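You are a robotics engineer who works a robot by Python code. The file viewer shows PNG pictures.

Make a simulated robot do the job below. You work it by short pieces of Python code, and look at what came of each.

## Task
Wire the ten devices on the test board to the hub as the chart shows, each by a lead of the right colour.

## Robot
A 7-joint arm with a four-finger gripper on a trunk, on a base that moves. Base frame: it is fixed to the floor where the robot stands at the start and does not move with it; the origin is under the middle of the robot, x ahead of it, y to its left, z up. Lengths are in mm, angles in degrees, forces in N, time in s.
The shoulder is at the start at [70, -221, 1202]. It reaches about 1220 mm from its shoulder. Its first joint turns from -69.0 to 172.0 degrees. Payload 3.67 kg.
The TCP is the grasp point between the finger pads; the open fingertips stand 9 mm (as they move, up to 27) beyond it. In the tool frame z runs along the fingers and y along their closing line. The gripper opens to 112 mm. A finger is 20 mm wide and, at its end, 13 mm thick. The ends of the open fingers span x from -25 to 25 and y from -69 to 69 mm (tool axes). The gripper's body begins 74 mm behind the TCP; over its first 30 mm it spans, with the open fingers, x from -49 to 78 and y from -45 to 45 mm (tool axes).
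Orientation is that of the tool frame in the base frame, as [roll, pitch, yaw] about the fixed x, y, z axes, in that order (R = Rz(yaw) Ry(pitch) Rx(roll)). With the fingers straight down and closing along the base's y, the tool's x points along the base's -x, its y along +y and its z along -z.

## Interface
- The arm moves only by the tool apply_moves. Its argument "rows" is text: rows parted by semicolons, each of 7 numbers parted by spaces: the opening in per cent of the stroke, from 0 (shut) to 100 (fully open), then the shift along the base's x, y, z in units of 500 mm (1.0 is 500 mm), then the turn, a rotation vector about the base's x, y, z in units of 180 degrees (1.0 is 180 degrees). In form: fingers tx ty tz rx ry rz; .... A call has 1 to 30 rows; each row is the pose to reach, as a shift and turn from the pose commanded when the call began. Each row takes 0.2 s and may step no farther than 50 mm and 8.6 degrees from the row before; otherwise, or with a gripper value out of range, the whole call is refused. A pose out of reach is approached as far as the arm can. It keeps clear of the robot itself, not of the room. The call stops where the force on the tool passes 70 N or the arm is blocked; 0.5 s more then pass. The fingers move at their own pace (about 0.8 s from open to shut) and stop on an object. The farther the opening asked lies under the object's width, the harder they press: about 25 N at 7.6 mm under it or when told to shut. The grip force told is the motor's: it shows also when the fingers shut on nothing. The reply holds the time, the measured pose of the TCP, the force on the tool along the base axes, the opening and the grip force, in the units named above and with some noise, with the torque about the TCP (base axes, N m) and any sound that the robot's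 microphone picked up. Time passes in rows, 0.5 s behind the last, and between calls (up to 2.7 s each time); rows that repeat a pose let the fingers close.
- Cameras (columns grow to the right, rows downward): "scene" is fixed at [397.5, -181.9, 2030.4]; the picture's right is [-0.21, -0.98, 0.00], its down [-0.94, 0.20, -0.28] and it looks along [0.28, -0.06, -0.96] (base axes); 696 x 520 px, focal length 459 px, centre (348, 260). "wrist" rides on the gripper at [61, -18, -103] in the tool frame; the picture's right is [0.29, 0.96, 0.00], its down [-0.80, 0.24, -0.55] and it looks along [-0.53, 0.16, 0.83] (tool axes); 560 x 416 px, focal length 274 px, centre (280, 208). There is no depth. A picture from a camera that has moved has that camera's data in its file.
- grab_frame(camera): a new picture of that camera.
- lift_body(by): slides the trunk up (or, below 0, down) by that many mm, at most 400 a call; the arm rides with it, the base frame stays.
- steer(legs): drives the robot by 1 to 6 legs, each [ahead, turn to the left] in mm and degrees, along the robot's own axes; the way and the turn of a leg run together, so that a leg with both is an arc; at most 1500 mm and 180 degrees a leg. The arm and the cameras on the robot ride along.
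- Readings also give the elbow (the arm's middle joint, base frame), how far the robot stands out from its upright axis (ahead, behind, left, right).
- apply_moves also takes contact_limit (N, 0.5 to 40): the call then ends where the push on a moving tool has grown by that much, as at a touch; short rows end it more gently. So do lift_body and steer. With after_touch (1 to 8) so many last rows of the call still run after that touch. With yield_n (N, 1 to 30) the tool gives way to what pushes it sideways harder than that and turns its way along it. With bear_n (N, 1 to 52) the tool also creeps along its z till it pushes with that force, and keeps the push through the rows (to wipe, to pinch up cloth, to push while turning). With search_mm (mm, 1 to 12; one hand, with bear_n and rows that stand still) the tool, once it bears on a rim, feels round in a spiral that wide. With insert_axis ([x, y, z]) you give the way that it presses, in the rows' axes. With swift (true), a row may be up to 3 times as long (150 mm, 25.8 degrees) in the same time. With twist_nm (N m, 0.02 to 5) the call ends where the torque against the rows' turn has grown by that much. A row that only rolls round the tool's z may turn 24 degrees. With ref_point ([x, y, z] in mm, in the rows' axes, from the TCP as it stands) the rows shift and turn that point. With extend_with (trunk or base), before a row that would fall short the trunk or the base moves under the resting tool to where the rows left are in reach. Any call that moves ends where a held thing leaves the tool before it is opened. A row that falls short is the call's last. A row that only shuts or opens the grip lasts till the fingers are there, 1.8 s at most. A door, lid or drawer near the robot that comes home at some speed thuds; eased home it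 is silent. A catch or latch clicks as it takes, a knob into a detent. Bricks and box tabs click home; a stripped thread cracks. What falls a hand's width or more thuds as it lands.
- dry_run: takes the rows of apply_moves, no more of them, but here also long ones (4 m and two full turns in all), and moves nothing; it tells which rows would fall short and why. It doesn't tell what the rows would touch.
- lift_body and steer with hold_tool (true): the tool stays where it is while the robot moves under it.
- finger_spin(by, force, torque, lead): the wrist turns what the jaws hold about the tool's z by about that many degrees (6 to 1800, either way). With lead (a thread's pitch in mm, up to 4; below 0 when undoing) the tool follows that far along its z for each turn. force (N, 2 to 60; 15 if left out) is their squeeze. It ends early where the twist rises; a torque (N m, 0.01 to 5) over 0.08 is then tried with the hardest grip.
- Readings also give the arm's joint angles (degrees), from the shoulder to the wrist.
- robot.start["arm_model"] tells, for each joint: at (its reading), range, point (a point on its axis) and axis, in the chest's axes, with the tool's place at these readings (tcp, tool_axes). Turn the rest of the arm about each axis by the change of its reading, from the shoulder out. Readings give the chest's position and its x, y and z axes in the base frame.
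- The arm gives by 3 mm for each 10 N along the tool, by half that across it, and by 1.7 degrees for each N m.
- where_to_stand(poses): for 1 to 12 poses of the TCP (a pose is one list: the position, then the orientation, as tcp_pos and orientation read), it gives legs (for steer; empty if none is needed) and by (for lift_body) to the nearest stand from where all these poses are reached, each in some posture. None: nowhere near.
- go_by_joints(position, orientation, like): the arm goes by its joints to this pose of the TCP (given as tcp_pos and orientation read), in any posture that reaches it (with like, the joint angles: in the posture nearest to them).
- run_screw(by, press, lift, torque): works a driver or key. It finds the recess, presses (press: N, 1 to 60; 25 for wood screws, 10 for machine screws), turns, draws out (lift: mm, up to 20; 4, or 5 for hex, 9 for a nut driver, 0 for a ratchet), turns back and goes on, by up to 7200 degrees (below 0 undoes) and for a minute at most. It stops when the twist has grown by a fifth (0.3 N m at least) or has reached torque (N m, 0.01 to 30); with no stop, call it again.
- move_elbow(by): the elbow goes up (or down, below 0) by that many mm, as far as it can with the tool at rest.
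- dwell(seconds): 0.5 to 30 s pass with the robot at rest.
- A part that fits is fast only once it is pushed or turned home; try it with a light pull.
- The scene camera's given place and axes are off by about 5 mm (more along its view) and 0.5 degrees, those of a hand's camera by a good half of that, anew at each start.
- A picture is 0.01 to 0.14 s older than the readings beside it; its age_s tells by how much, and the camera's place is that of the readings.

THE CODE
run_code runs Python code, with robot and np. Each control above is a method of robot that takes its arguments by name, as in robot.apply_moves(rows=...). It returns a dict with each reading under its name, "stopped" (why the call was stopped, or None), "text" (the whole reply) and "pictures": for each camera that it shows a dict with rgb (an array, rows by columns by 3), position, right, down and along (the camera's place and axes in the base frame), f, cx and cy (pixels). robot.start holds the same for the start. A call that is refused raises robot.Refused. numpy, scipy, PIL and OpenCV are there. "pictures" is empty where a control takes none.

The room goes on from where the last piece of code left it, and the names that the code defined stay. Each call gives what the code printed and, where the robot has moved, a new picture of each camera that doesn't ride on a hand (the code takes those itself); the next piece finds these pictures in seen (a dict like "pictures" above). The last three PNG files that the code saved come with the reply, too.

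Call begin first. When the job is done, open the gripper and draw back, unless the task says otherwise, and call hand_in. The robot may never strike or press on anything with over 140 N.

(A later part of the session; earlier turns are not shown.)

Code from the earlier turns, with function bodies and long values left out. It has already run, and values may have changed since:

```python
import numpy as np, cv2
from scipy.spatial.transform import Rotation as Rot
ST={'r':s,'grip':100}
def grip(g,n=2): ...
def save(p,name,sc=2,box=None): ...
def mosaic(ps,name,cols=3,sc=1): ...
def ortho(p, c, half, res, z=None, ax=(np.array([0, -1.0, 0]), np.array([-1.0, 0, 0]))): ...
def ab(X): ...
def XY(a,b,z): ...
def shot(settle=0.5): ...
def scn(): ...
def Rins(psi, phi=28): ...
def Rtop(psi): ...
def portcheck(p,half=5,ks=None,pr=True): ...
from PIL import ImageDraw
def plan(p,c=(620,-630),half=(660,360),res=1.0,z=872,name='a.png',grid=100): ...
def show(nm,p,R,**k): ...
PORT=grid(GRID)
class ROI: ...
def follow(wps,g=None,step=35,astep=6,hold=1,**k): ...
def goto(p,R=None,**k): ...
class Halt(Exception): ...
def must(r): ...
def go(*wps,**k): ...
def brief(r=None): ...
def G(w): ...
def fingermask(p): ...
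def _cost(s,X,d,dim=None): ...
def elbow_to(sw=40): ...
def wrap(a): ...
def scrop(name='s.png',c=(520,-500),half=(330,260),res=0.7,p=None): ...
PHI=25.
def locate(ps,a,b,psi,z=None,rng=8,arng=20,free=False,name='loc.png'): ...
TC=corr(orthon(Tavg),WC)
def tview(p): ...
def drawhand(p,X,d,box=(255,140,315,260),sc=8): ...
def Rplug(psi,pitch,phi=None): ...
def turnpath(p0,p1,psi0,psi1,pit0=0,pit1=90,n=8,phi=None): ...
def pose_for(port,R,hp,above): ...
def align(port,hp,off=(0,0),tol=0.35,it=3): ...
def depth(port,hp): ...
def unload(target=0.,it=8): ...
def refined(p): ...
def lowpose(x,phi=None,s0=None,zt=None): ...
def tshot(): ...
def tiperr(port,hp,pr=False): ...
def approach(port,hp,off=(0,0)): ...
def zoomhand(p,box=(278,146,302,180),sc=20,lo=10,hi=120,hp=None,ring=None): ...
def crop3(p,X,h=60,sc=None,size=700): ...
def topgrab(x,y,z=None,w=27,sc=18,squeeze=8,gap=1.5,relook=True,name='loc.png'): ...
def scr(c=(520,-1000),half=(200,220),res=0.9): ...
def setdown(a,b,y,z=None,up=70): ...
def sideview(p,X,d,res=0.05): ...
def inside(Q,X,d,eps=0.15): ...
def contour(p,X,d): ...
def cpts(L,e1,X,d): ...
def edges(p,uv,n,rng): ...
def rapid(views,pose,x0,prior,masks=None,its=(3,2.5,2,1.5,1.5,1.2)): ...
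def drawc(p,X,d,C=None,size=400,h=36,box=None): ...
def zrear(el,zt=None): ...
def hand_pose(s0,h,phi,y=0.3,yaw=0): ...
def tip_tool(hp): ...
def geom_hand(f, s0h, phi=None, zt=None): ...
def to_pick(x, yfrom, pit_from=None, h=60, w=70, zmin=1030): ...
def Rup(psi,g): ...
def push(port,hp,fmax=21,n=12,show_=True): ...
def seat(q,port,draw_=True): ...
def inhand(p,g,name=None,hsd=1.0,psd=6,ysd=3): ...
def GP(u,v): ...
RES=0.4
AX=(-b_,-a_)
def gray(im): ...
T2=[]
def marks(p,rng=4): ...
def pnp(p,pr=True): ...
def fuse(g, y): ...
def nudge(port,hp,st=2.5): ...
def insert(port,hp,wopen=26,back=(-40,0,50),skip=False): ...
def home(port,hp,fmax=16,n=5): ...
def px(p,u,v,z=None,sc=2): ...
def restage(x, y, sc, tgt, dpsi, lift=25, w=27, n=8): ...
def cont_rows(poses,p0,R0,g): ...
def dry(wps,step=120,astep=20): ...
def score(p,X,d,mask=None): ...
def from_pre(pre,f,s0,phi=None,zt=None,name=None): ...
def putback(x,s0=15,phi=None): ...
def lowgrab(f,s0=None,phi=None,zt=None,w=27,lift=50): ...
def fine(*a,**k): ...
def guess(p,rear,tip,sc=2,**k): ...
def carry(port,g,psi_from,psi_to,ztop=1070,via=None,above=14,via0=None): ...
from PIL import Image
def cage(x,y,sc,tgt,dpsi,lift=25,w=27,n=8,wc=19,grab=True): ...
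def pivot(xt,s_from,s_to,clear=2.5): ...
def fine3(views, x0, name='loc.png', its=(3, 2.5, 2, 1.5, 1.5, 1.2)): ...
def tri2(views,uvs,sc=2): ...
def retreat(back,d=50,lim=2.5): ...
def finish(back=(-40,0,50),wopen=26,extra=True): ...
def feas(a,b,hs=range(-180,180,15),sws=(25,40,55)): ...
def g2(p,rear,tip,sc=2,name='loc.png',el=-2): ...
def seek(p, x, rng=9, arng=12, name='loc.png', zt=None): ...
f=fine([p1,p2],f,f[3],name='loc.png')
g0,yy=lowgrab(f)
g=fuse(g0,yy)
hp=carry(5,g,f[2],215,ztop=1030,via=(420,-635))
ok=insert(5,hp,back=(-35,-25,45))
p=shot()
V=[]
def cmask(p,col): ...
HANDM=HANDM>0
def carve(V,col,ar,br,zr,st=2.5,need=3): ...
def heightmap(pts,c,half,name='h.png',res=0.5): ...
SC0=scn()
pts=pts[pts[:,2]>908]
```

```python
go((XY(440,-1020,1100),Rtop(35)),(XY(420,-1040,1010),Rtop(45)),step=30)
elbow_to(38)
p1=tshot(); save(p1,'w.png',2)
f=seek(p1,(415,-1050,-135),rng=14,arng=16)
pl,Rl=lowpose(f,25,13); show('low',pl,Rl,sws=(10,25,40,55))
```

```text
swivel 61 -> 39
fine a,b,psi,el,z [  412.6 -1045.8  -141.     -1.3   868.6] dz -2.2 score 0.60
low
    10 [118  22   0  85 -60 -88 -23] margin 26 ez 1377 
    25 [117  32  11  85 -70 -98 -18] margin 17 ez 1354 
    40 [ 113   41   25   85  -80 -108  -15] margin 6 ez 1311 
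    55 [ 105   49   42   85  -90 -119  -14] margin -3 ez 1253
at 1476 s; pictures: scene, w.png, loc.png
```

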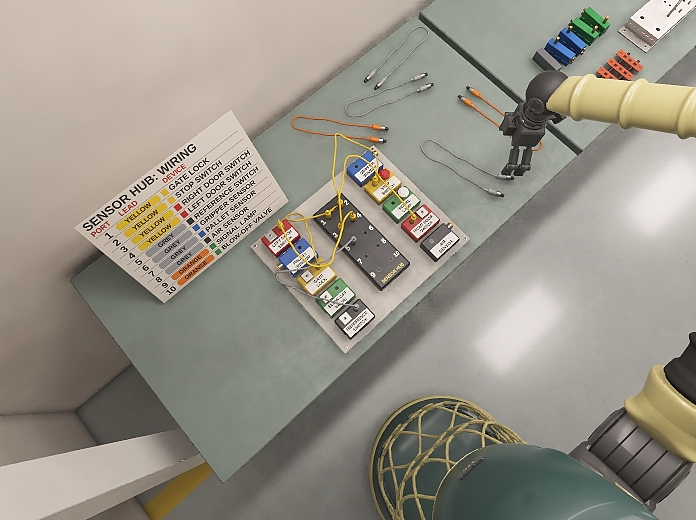

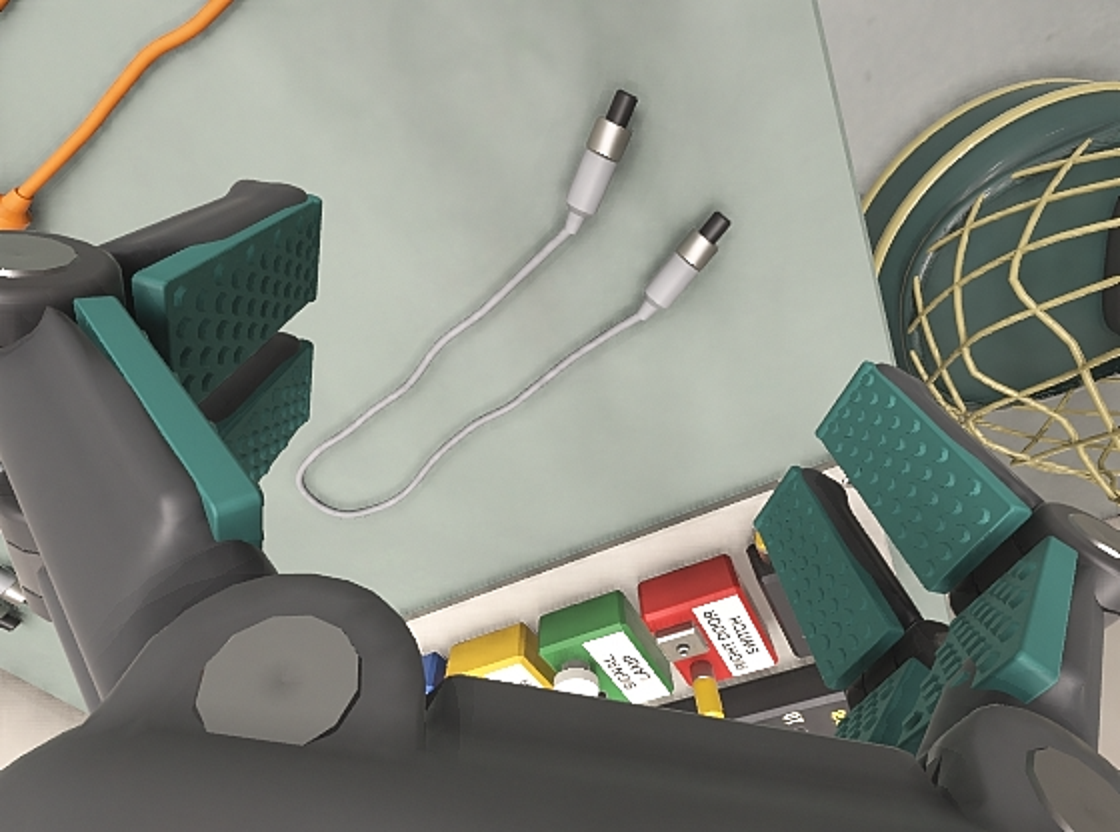

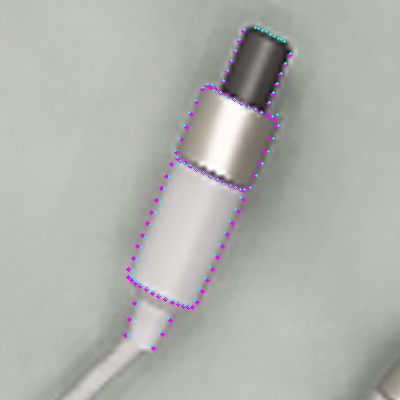

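```python
go((XY(420,-1040,1030),Rtop(f[2]+180)),g=G(60))
elbow_to(15)
to_pick(f,f[2]-180,w=56)
elbow_to(20)
p2=tshot(); save(p2,'w.png',2); f=fine([p1,p2],f,f[3],name=None)
g0,yy=lowgrab(f); g=fuse(g0,yy)
```

```text
swivel 38 -> 17
t1484 ab [  413.  -1045.3   951.2] F [0.3, 0.2, -0.8] w 56.2 gf 0.0 J [118   2 -25  87 -35 -74 -40] ez 1401 
swivel -21 -> -21
fine a,b,psi,el,z [  414.1 -1043.5  -140.9    -1.7   868.6] dz -2.4 score 0.64
touch -1.4 stopped in row 13: t pos err [-0.91  0.53 -1.38]
fine a,b,psi,el,z [  416.  -1044.7  -141.     -2.4   871.2] dz -0.2 score 0.66
from pre [12.9  8.3 22.6] yaw off -0.1 side 2.1
t1492 ab [  413.  -1043.2   893.5] F [-0.4, -0.6, 0.0] w 14.4 gf 24.4 J [113   2 -23  85 -35 -73 -37] ez 1362 
geom [12.9  8.3 22.6] seen [13.2  7.8 21.6 -0.2 -0.1] tip lat diff -1.1 y -0.6 res 0.16
use [12.8  7.6 24.3 -0.  -0.7]
at 1495 s; pictures: scene, w.png, pre.png, hand.png
```

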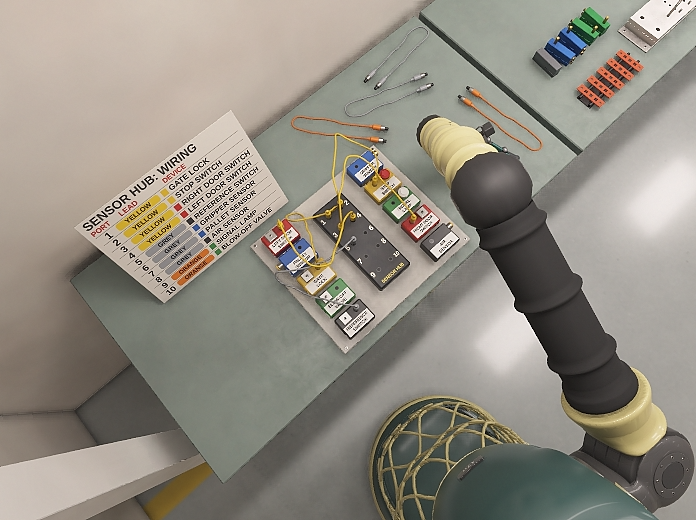

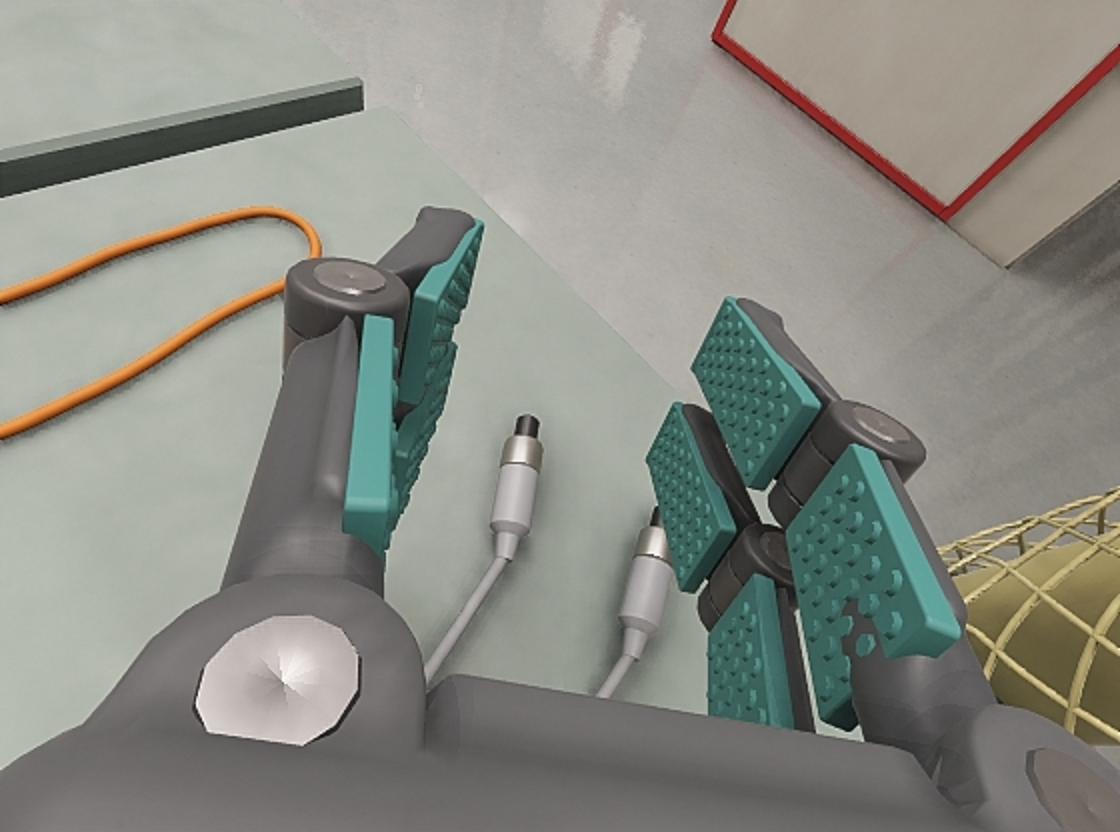

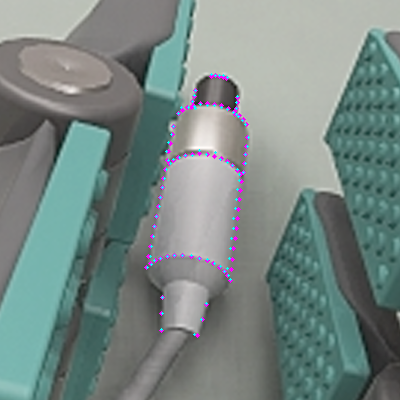

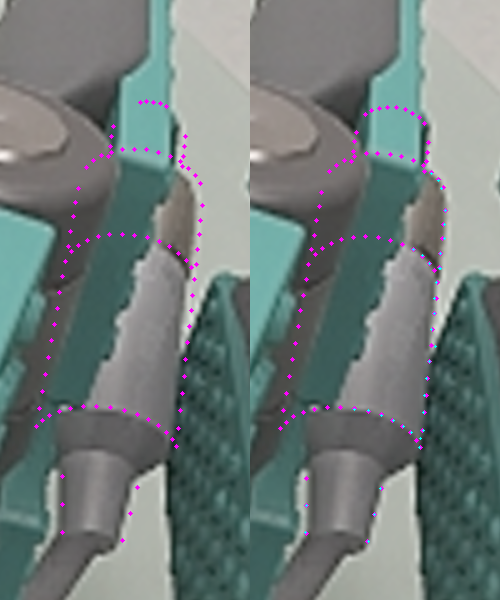

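```python
hp=hand_pose(*g)
for ps in (-45,-60,-75):
    Ri=Rup(ps,g); show('lean %d'%ps,pose_for('grip',Ri,hp,0),Ri,sws=(0,20,40))
def carry2(port,g,psi_from,psi_to,off,ztop=1070,via=None,above=22,via0=None):
    hp=hand_pose(*g); Ri=Rup(psi_to,g)
    ph=pose_for(port,Ri,hp,above)+XY(off[0],off[1],0)
    p0=ST['cp'].copy(); p0[2]=ztop-30
    if via0 is not None: p0=XY(via0[0],via0[1],ztop-20)
    p1=ph.copy(); p1[2]=ztop
    if via is not None: p1=XY(via[0],via[1],ztop)
    go((p0,ST['cR']),*turnpath(p0,p1,psi_from,psi_to,0,90-(PHI-g[2])),step=20,astep=5)
    elbow_to(35)
    if via is not None: must(goto(np.r_[ph[:2],ztop],Ri,step=8,contact_limit=4))
    must(goto(ph,Ri,step=7,contact_limit=4)); brief()
    return hp
def slide(port,hp,above=14):
    R=ST['cR']; ph=pose_for(port,R,hp,above)
    must(goto(np.r_[ph[:2],ST['cp'][2]],R,step=4,contact_limit=3)); must(goto(ph,R,step=3,contact_limit=3)); brief()
```

```text
lean -45
    0 [ 113    8   -4   53   13  -81 -152] margin 20 ez 1356 
    20 [ 112   17   15   53   -6  -81 -142] margin 29 ez 1345 
    40 [ 109   25   34   53  -25  -83 -133] margin 31 ez 1312 
lean -60
    0 [ 116    9   -5   58   18  -76 -141] margin 31 ez 1378 
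    20 [ 115   19   13   58   -2  -74 -131] margin 40 ez 1365 
    40 [ 111   27   33   58  -22  -76 -120] margin 38 ez 1329 
lean -75
    0 [ 119   10   -6   64   23  -68 -131] margin 33 ez 1403 
    20 [ 118   20   12   64    1  -66 -119] margin 43 ez 1388 
    40 [ 114   30   31   64  -20  -68 -107] margin 47 ez 1348
at 1495 s; pictures: none, as the robot has not moved
```

```python
hp=carry2('grip',g,f[2],-50,(32,-32),ztop=1060,via=(690,-840))
p=shot(); save(p,'w.png',2); pnp(p)
scrop('s.png',c=(600,-880),half=(280,280),res=0.6)
```

```text
swivel 39 -> 39
t1510 ab [ 730.2 -813.8  971.7] F [-0.2, -1.0, -0.3] w 14.4 gf 24.7 J [ 106   22   31   41  -20  -89 -134] ez 1294 
pnp [] res -1.00 vs reading [ 0.98  0.22 -0.53]
at 1510 s; pictures: scene, w.png, s.png
```

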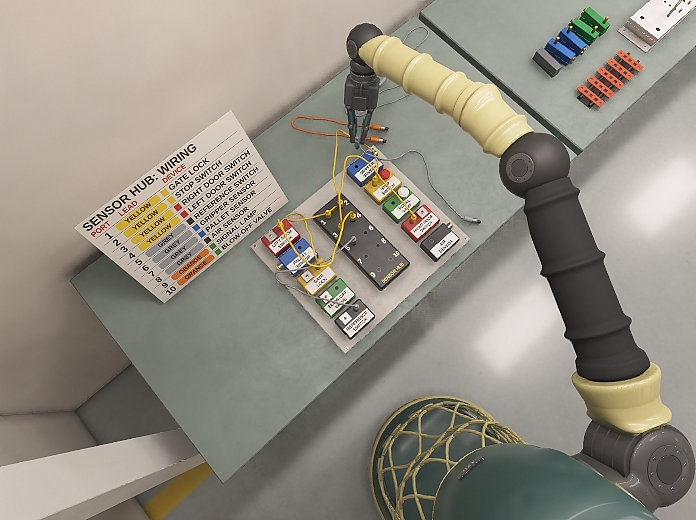

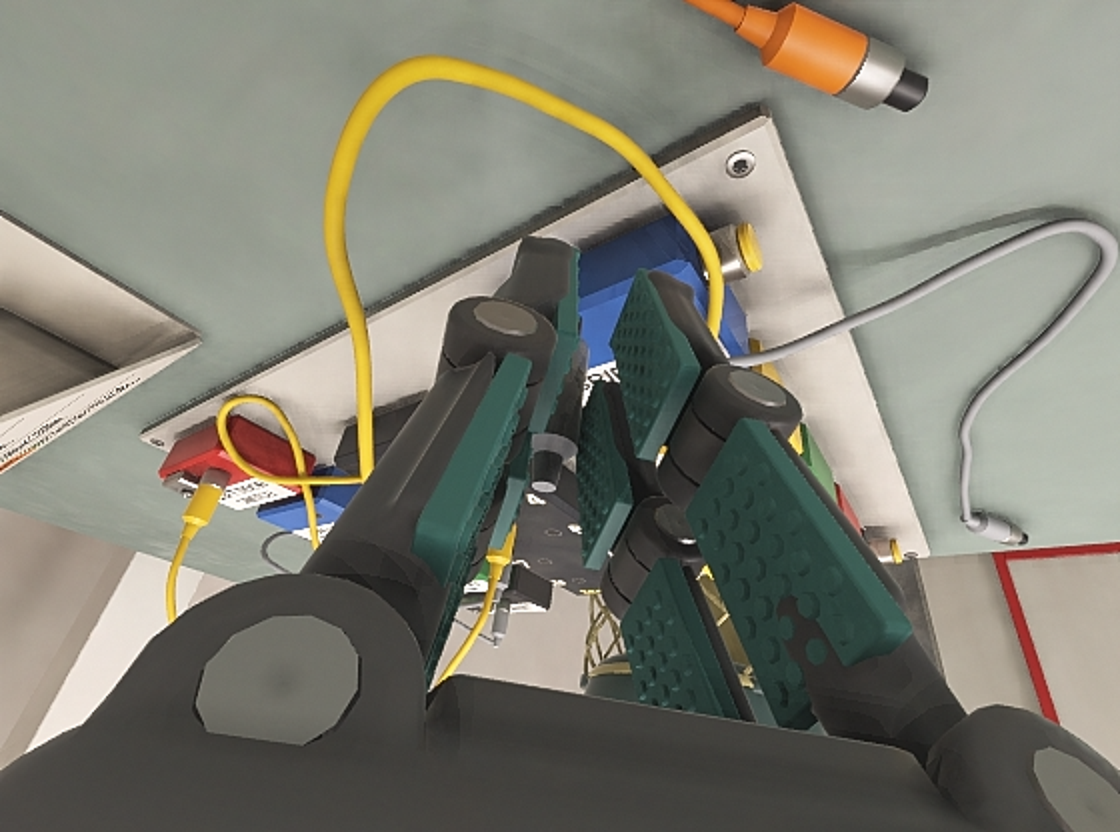

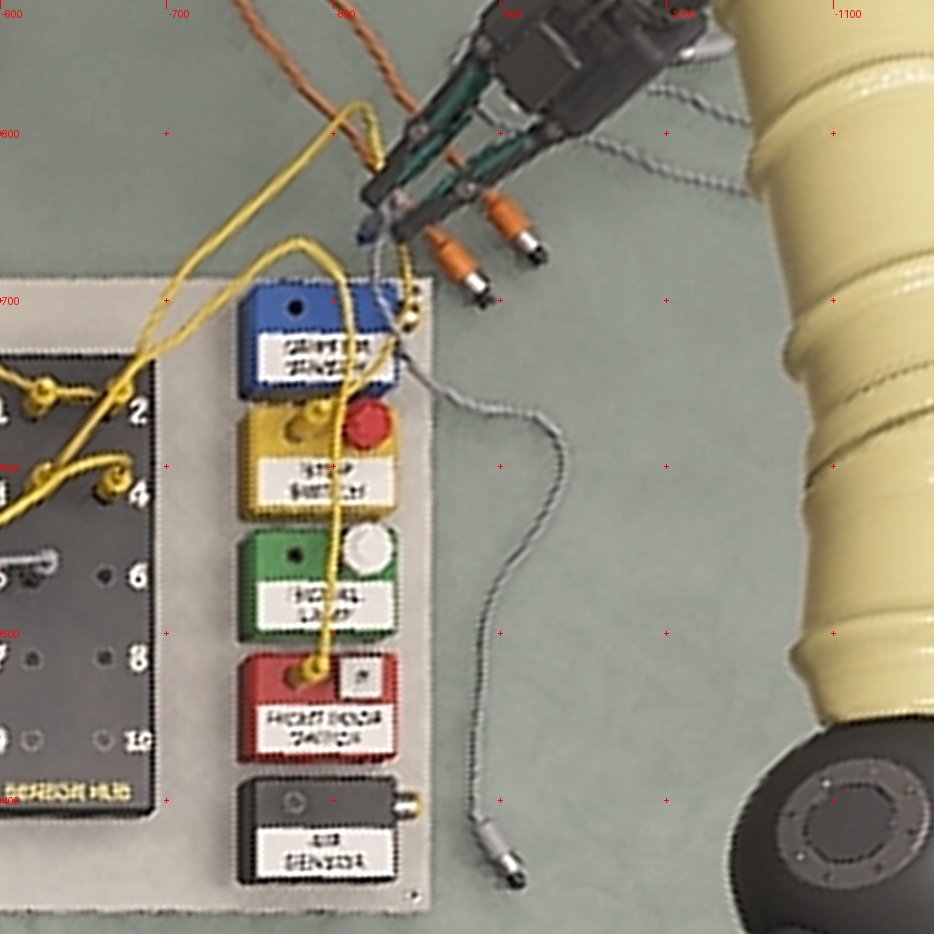

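```python
slide('grip',hp)
p=shot(); save(p,'w.png',2); pnp(p)
scrop('s.png',c=(560,-820),half=(180,260),res=0.6)
```

```text
t1514 ab [ 698.7 -783.3  962.7] F [-0.1, 0.4, -0.3] w 14.4 gf 25.0 J [ 111   24   30   55  -21  -81 -130] ez 1332 
pnp [] res -1.00 vs reading [-2.4   0.49  1.92]
at 1515 s; pictures: scene, w.png, s.png
```

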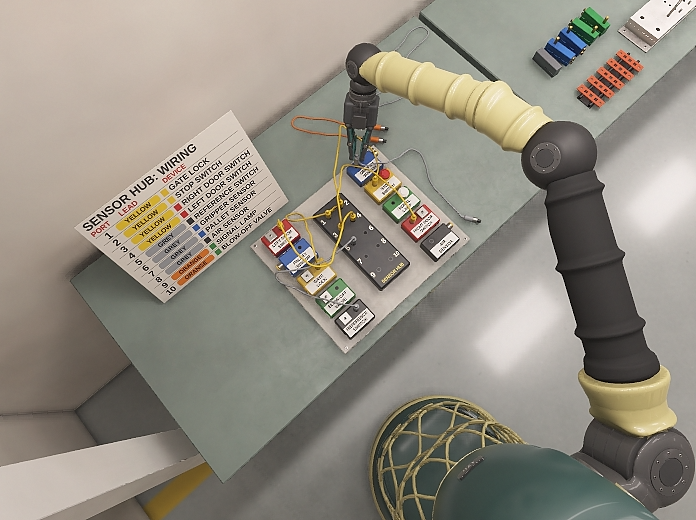

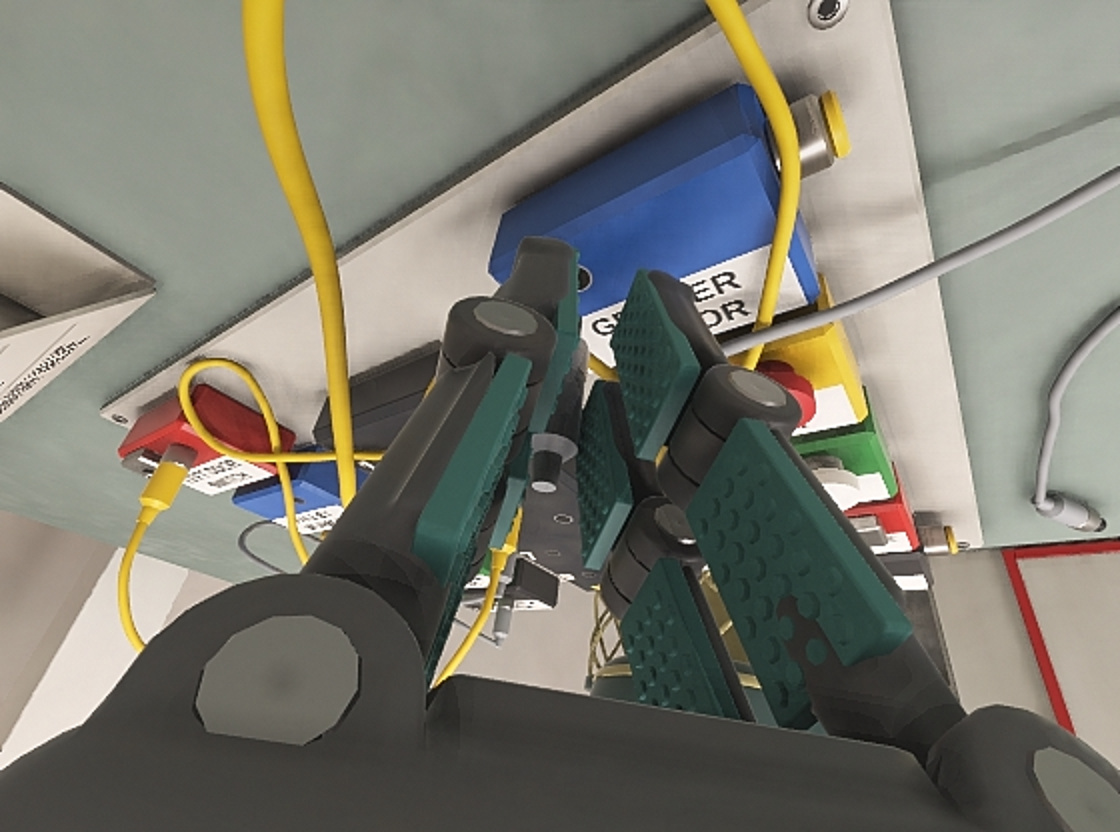

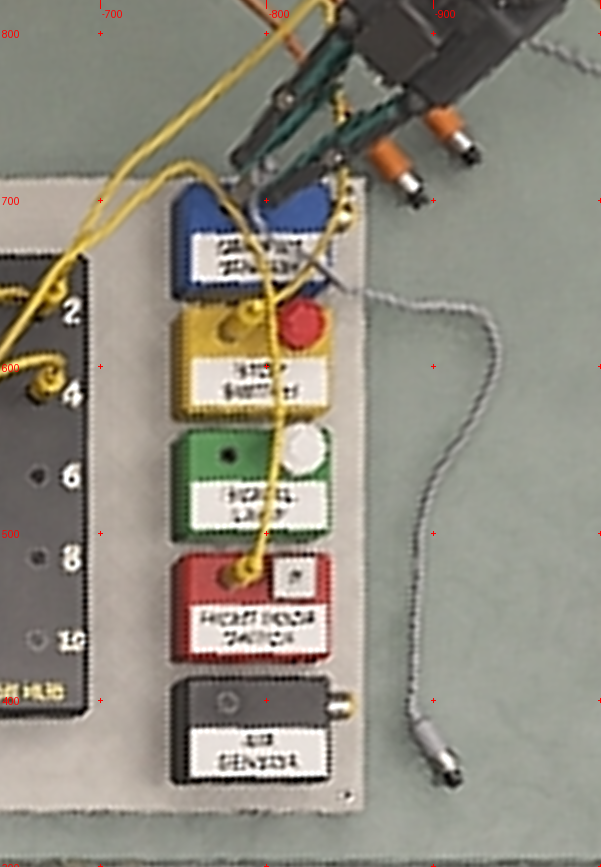

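```python
R=ST['cR']; c0=ST['cp'].copy()
pa=shot()
must(goto(c0-7*R[:,1],R,step=3,contact_limit=3,blend=0)); pb=shot(); pb2=shot()
print(portcheck(pb,ks=['grip']),portcheck(pb2,ks=['grip'])); pnp(pb)
save(pb,'w.png',2)
mosaic([plan(q,(675,-790),(60,45),0.2,z=902.8,name=None,grid=20) for q in (pb,V[0],V[1],V[3])],'m.png',2,1)
print(ab(pa['P']-c0),ab(pb['P']-ST['cp']),ab(pb2['P']-ST['cp']))
```

```text
{'grip': (1.3, -0.8)}
{'grip': (1.3, -0.9)}
{'grip': (array([297.16, 143.66]), array([ 1.54, -0.07,  0.  ]))} {'grip': (array([297.24, 143.66]), array([ 1.54, -0.12,  0.  ]))}
pnp ['grip'] res 0.03 vs reading [0.03 1.22 0.67]
[ 1.2   0.08 -0.46] [-0.53 -0.98  0.25] [-0.53 -0.98  0.25]
at 1517 s; pictures: scene, w.png, m.png
```

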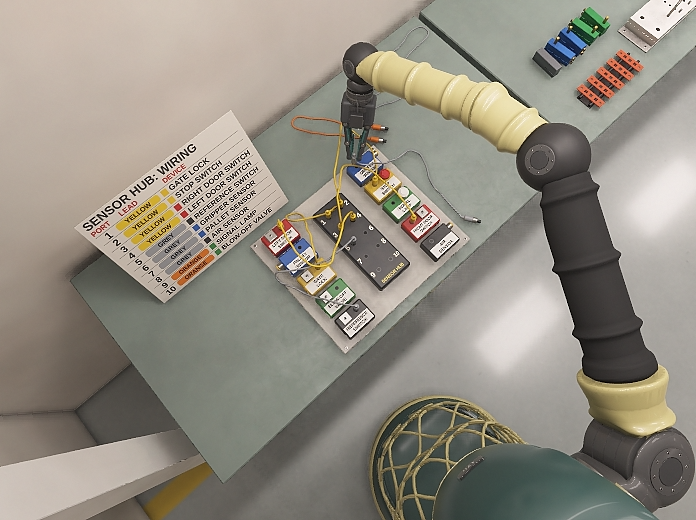

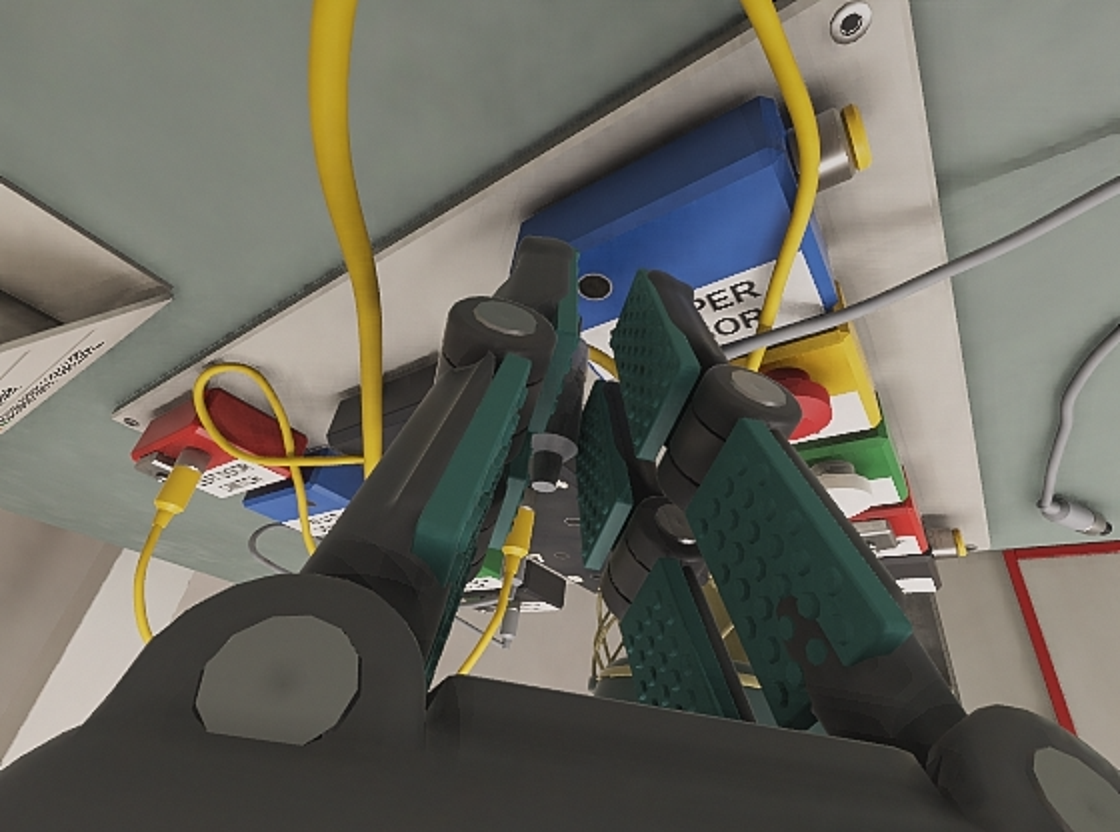

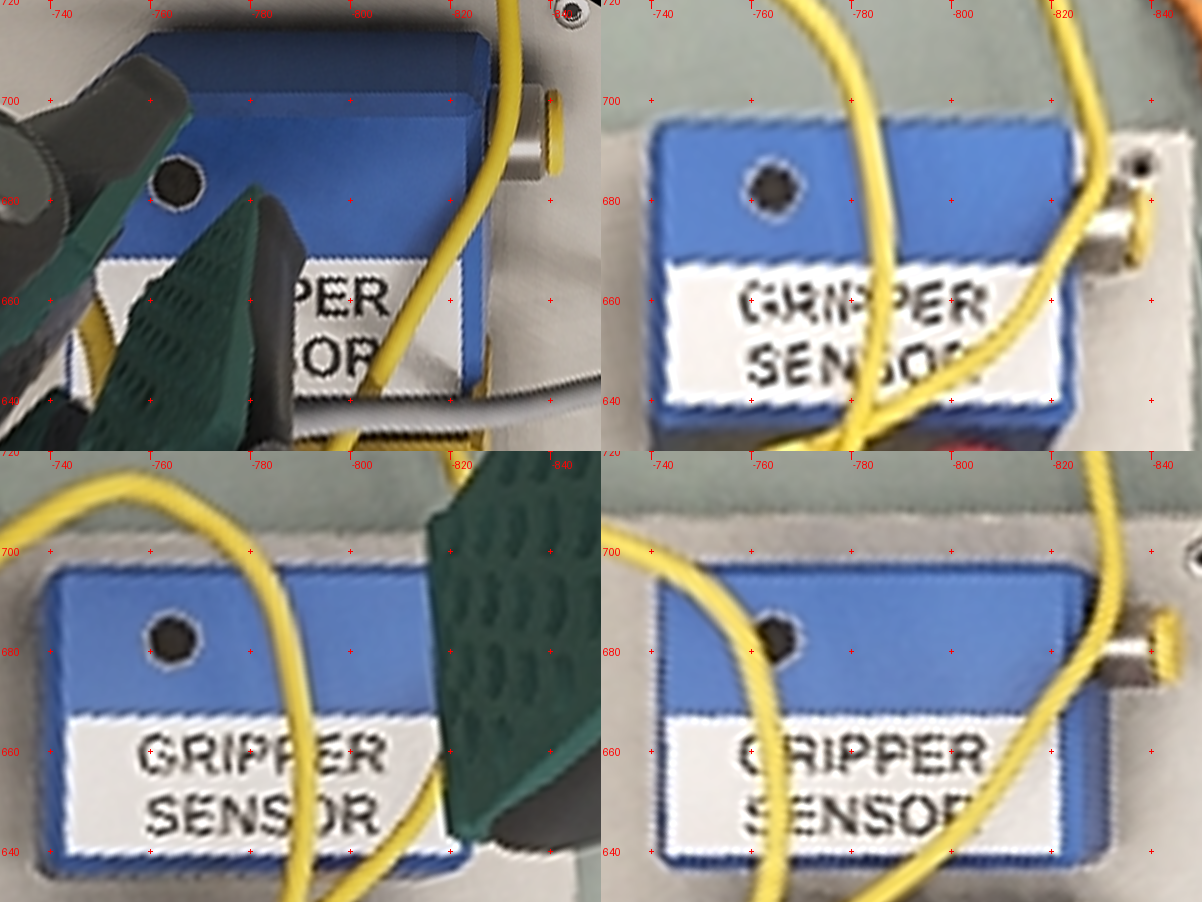

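```python
Rt=np.array([TC['right'],TC['down'],TC['along']]).T
def pic_tcp(p):
    R=np.array([p['right'],p['down'],p['along']]).T@Rt.T; return np.array(p['position'])-R@TC['position'],R
L=[]
for i in range(6):
    p=shot(); pt,Rp=pic_tcp(p); L.append(np.r_[ab(p['P']-ST['cp']),ab(pt-ST['cp']),Rot.from_matrix(p['R']@ST['cR'].T).as_rotvec(degrees=True),Rot.from_matrix(Rp@ST['cR'].T).as_rotvec(degrees=True)])
L=np.array(L); print(np.round(L,2)); print(np.round(L.mean(0),2))
print(RES,[ (t[0],np.round(ab(t[1])),t[2]) for t in T2 if t[0]=='grip'])
```

```text
[[-0.53 -0.98  0.25  0.13 -0.1   0.11 -0.04  0.04  0.02 -0.12 -0.01 -0.16]
 [-0.53 -0.98  0.25  0.12 -0.1   0.12 -0.04  0.04  0.02 -0.12 -0.01 -0.16]
 [-0.53 -0.98  0.25  0.13 -0.1   0.12 -0.04  0.04  0.02 -0.12 -0.01 -0.16]
 [-0.53 -0.98  0.25  0.12 -0.1   0.12 -0.04  0.04  0.02 -0.12 -0.01 -0.16]
 [-0.53 -0.98  0.25  0.13 -0.1   0.12 -0.04  0.04  0.02 -0.12 -0.01 -0.16]
 [-0.53 -0.98  0.25  0.13 -0.1   0.12 -0.04  0.04  0.02 -0.12 -0.01 -0.16]]
[-0.53 -0.98  0.25  0.13 -0.1   0.12 -0.04  0.04  0.02 -0.12 -0.01 -0.16]
0.4 [('grip', array([ 659., -759.,  903.]), (13, 6)), ('grip', array([ 647., -759.,  903.]), (13, 6)), ('grip', array([ 659., -782.,  903.]), (13, 6)), ('grip', array([ 647., -782.,  903.]), (13, 6)), ('grip', array([ 659., -805.,  903.]), (13, 6)), ('grip', array([ 647., -805.,  903.]), (13, 6))]
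at 1521 s; pictures: scene
```

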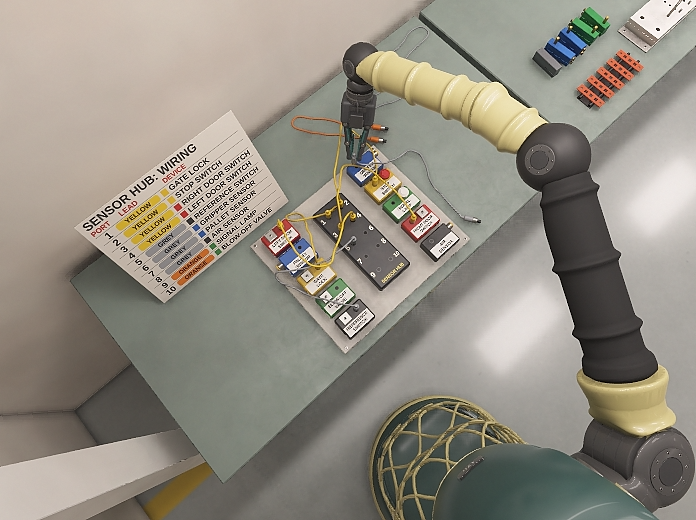

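```python
q=refined(pb)
def addmark(q,nm_,a,b,h,z=902.8):
    X=XY(a,b,z); im,_=ortho(q,X,h,RES,ax=AX); T2.append((nm_,X,h,gray(im)))
addmark(q,'gER',662,-802,(6,7)); addmark(q,'gOR',648,-800,(4,5))
must(goto(c0+XY(0.4,-0.3,0),R,step=3,contact_limit=3,blend=0))
ok=insert('grip',hp,back=(25,-30,50)); print(ok)
p=shot(); save(p,'w.png',2)
```

```text
pnp ['grip'] res 0.03 vs reading [0.03 1.22 0.67]
pnp ['gER', 'gOR'] res 0.12 vs reading [-1.04  0.59 -0.55]
hover err [-0.41  0.9  15.03] 2
low err [ 0.52 -0.2   5.58] 3
touch at [ 0.47  0.18 -2.7 ] 2 F [-1.86  1.63 -0.4 ] stopped
  0 F [0.9 0.4 4.6] tip [ 0.6  0.1 -3.1] 2 
  1 F [ 1.  -0.   6.2] tip [ 0.5  0.4 -5.3] 2 
  2 F [-0.  -1.1 10.4] tip [ 0.8 -0.1 -6.2] 1 
  3 F [ 1.  -0.4 10.4] tip [ 0.9 -0.1 -6.4] 1 
  >> heard: snap
  4 F [ 1.6  0.3 11.6] tip [ 0.9 -0.3 -9.9] 1 
  home F [ 1.1  0.1 12.9] tip [  0.7  -0.2 -10.5] 1 
  home F [ 1.5 -0.  14.5] tip [  0.6  -0.1 -10.5] 1 
pull -3.6 gave 0.2
t1551 ab [ 734.7 -830.4 1032.3] F [0.1, -1.4, -1.3] w 25.6 gf 0.0 J [ 108   22   31   37  -20  -94 -134] ez 1314 
True
at 1551 s; pictures: scene, w.png
```

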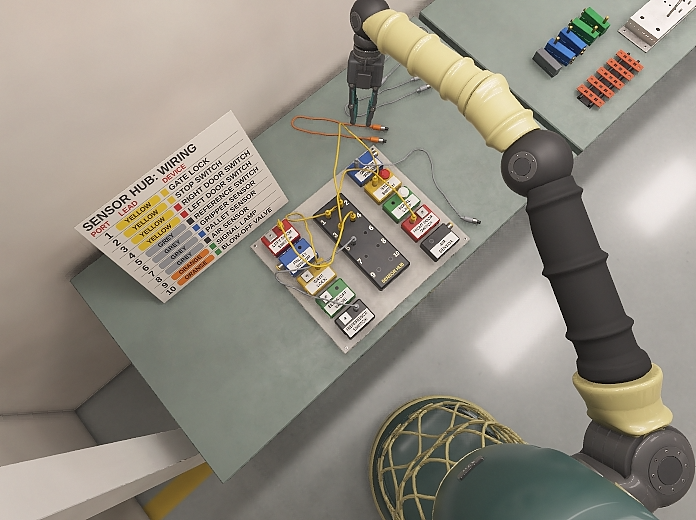

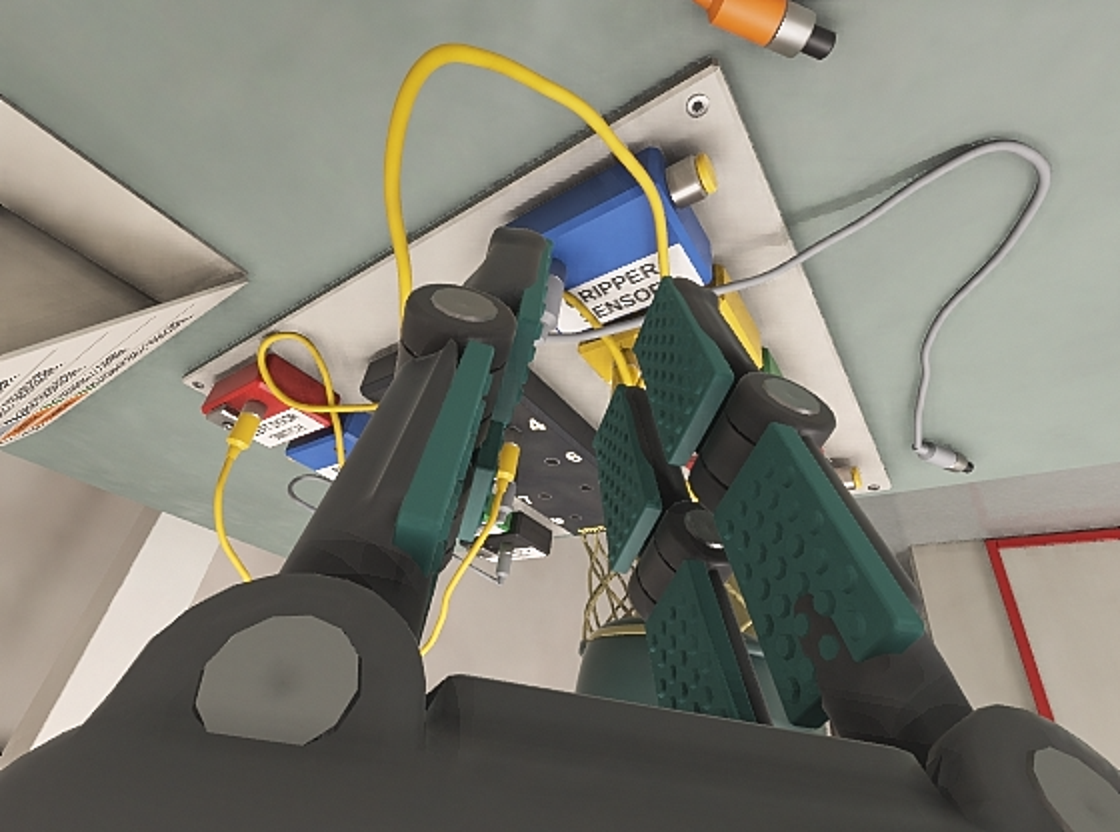

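```python
go((XY(700,-860,1100),ST['cR']),step=20); grip(100)
go((XY(560,-900,1100),Rtop(100)),(XY(400,-890,1030),Rtop(37)),step=30)
elbow_to(38)
p1=tshot(); save(p1,'w.png',2)
f=seek(p1,(385,-893,-143),rng=12,arng=16)
```

```text
swivel 12 -> 39
fine a,b,psi,el,z [ 387.5 -888.1 -148.2    4.6  869.6] dz -0.1 score 0.57
at 1561 s; pictures: scene, w.png, loc.png
```

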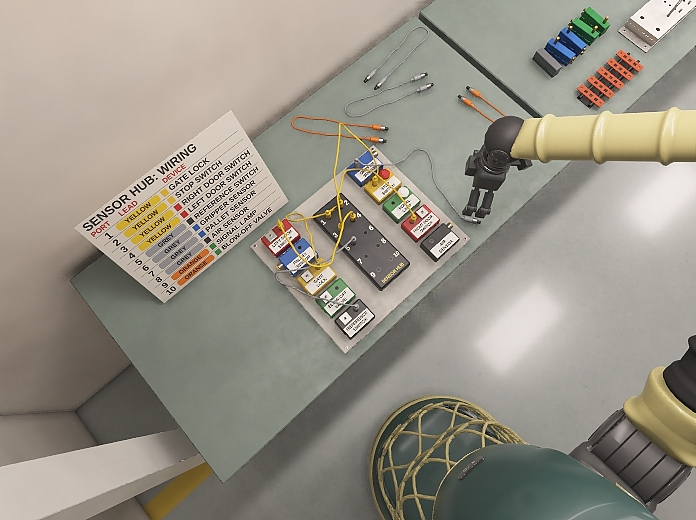

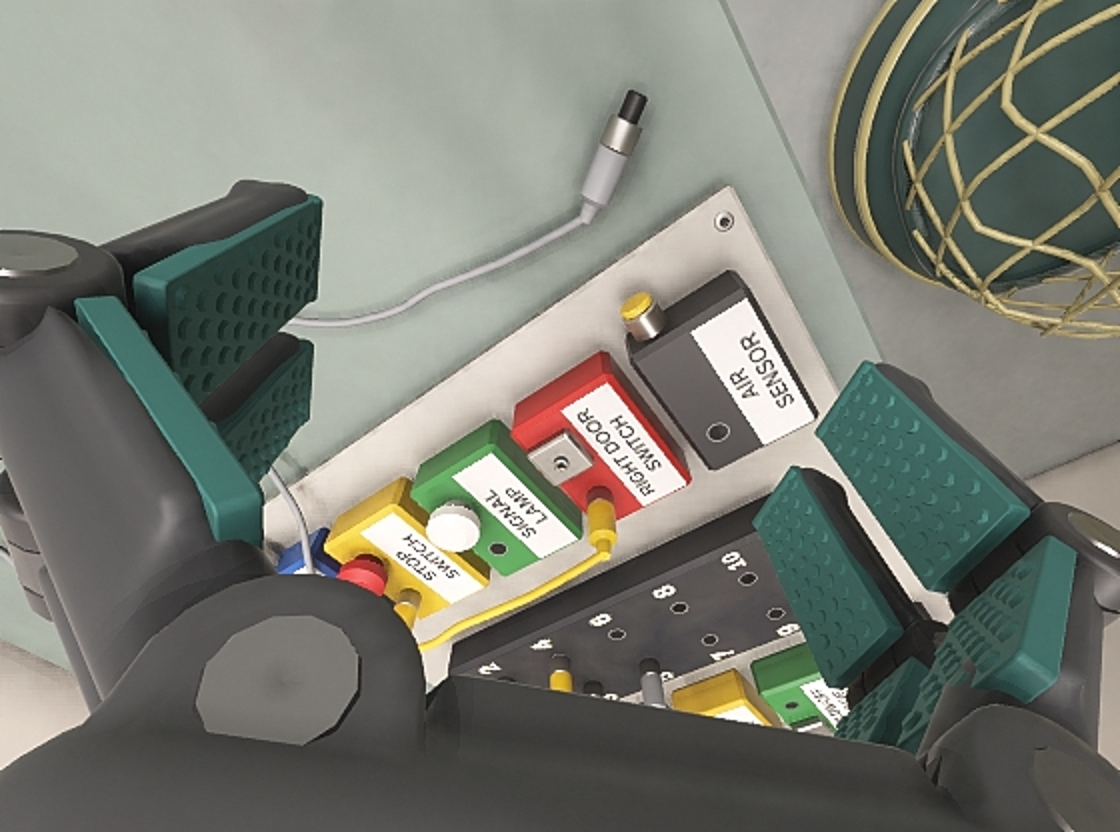

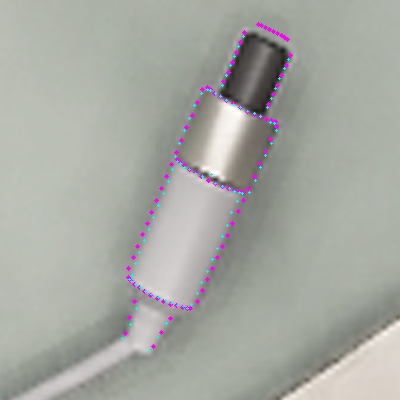

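```python
xt,y=restage(f,f[2]+180,27,(440,-950),-84); xt[2]+=360
go((XY(445,-955,1010),Rtop(y)),g=100)
p1=tshot(); f=seek(p1,xt,name=None); save(p1,'w1.png',2)
pl,Rl=lowpose(f,25,13); show('low',pl,Rl,sws=(10,25,40,55,70))
```

```text
STOPPED stopped in row 4: the force on the tool changed by as much as was asked; the commanded pose now lies on the row's line, as far along as the tool got
t1567 ab [ 364.  -901.6  887. ] F [0.2, 0.8, 0.4] w 14.5 gf 20.6 J [146  40  -3 119 -62 -35  -6] ez 1499 
t1575 ab [ 424.2 -929.8  888.1] F [-0.1, -0.5, 0.0] w 14.7 gf 20.8 J [140  27  -9 110 -31 -28  53] ez 1514 
fine a,b,psi,el,z [ 433.4 -953.5  134.2   -3.1  871.8] dz -0.0 score 0.16
low
    10 [ 113   32   -2   69    6 -104   15] margin 11 ez 1323 
    25 [ 112   40   11   69   -4 -104   24] margin 11 ez 1304 
    40 [ 109   48   26   69  -14 -105   33] margin 10 ez 1270 
    55 [ 101   55   44   69  -23 -108   42] margin 7 ez 1223 
    70 [  89   59   67   69  -33 -112   50] margin 3 ez 1166
at 1579 s; pictures: scene, w1.png
```

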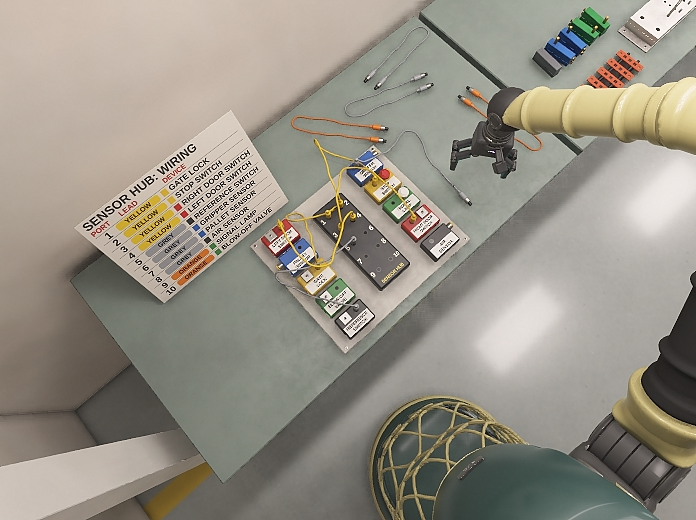

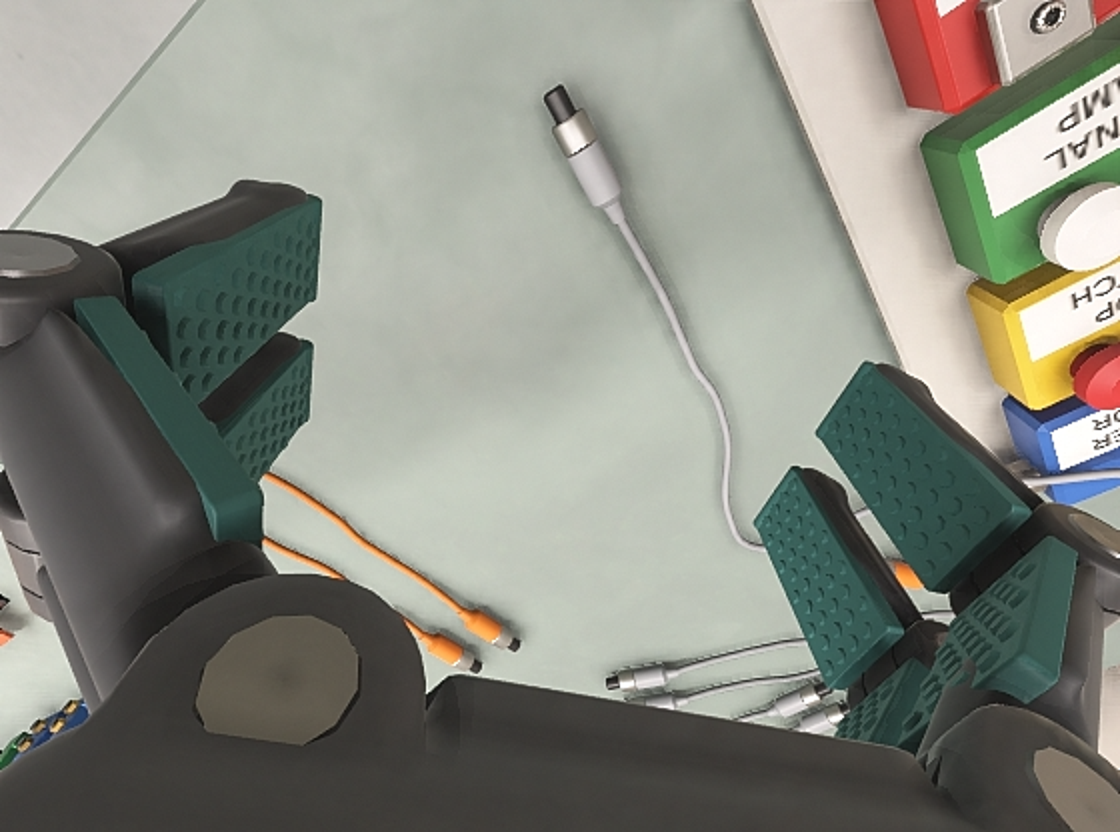

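```python
f=g2(p1,(606,203),(553,88))
for h in (175,185,195):
    fh=f.copy(); fh[2]=h; pl,Rl=lowpose(fh,25,13); show('low %d'%h,pl,Rl,sws=(-30,-10,10,30))
scrop('s.png',c=(620,-800),half=(240,260),res=0.6)
```

```text
fine a,b,psi,el,z [ 445.7 -934.2  175.5   -0.   868. ] dz -1.9 score 0.65
low 175
    -30 [ 105    1  -31   69    5 -103  -29] margin 11 ez 1294 
    -10 [ 110   11  -14   69   -8 -103  -17] margin 11 ez 1324 
    10 [ 111   22    2   69  -21 -106   -5] margin 8 ez 1324 
    30 [ 108   33   20   69  -34 -112    6] margin 3 ez 1294 
low 185
    -30 [106  -1 -30  71  -1 -98 -33] margin 17 ez 1302 
    -10 [ 110    9  -14   71  -15 -100  -21] margin 15 ez 1332 
    10 [ 112   20    3   71  -29 -104   -9] margin 10 ez 1332 
    30 [ 109   31   20   71  -41 -111    1] margin 4 ez 1302 
low 195
    -30 [107  -4 -29  75  -7 -92 -37] margin 18 ez 1312 
    -10 [112   7 -13  75 -21 -95 -24] margin 20 ez 1344 
    10 [ 113   18    3   75  -35 -101  -13] margin 14 ez 1344 
    30 [ 110   30   20   75  -49 -109   -4] margin 5 ez 1312
at 1579 s; pictures: loc.png, s.png
```

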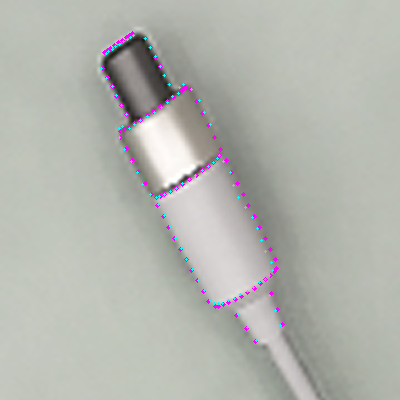

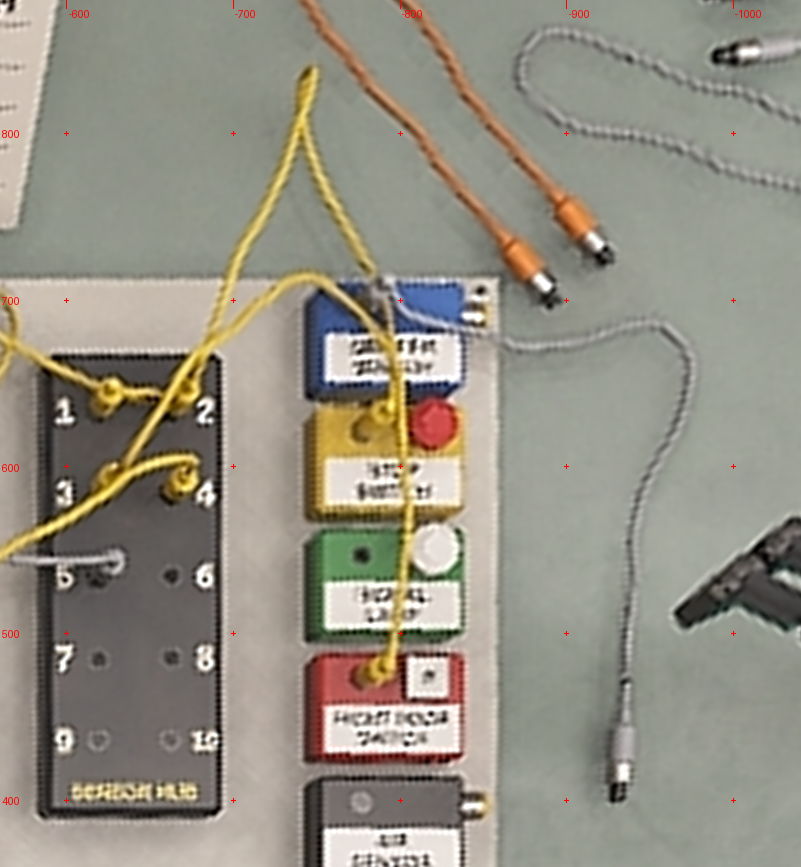

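```python
go((XY(450,-940,1030),Rtop(f[2]-180)),g=G(60))
elbow_to(5)
to_pick(f,f[2]-180,w=56)
p2=tshot(); save(p2,'w.png',2); f=fine([p1,p2],f,f[3],name=None)
g0,yy=lowgrab(f); g=fuse(g0,yy)
```

```text
swivel 31 -> 11
t1588 ab [ 445.  -933.5  954.5] F [0.2, 0.3, -0.4] w 55.7 gf 0.1 J [ 116   14  -10   71  -14 -106  -13] ez 1374 
fine a,b,psi,el,z [ 448.9 -933.9  175.4   -2.7  871.1] dz -0.4 score 0.64
touch -1.2 stopped in row 11: t pos err [ 0.87 -0.26 -1.18]
fine a,b,psi,el,z [ 448.2 -934.   174.9   -2.7  871.6] dz -0.0 score 0.64
from pre [11.6  8.5 22.3] yaw off -0.5 side 0.1
t1596 ab [ 449.9 -934.5  893.1] F [-0.1, 0.2, 1.8] w 14.7 gf 25.1 J [ 110   15   -9   67  -13 -105  -13] ez 1321 
geom [11.6  8.5 22.3] seen [10.2  7.8 22.4 -0.2  0.7] tip lat diff -0.5 y 0.0 res 0.13
use [10.7  7.7 24.5 -0.  -0. ]
at 1598 s; pictures: scene, w.png, pre.png, hand.png
```

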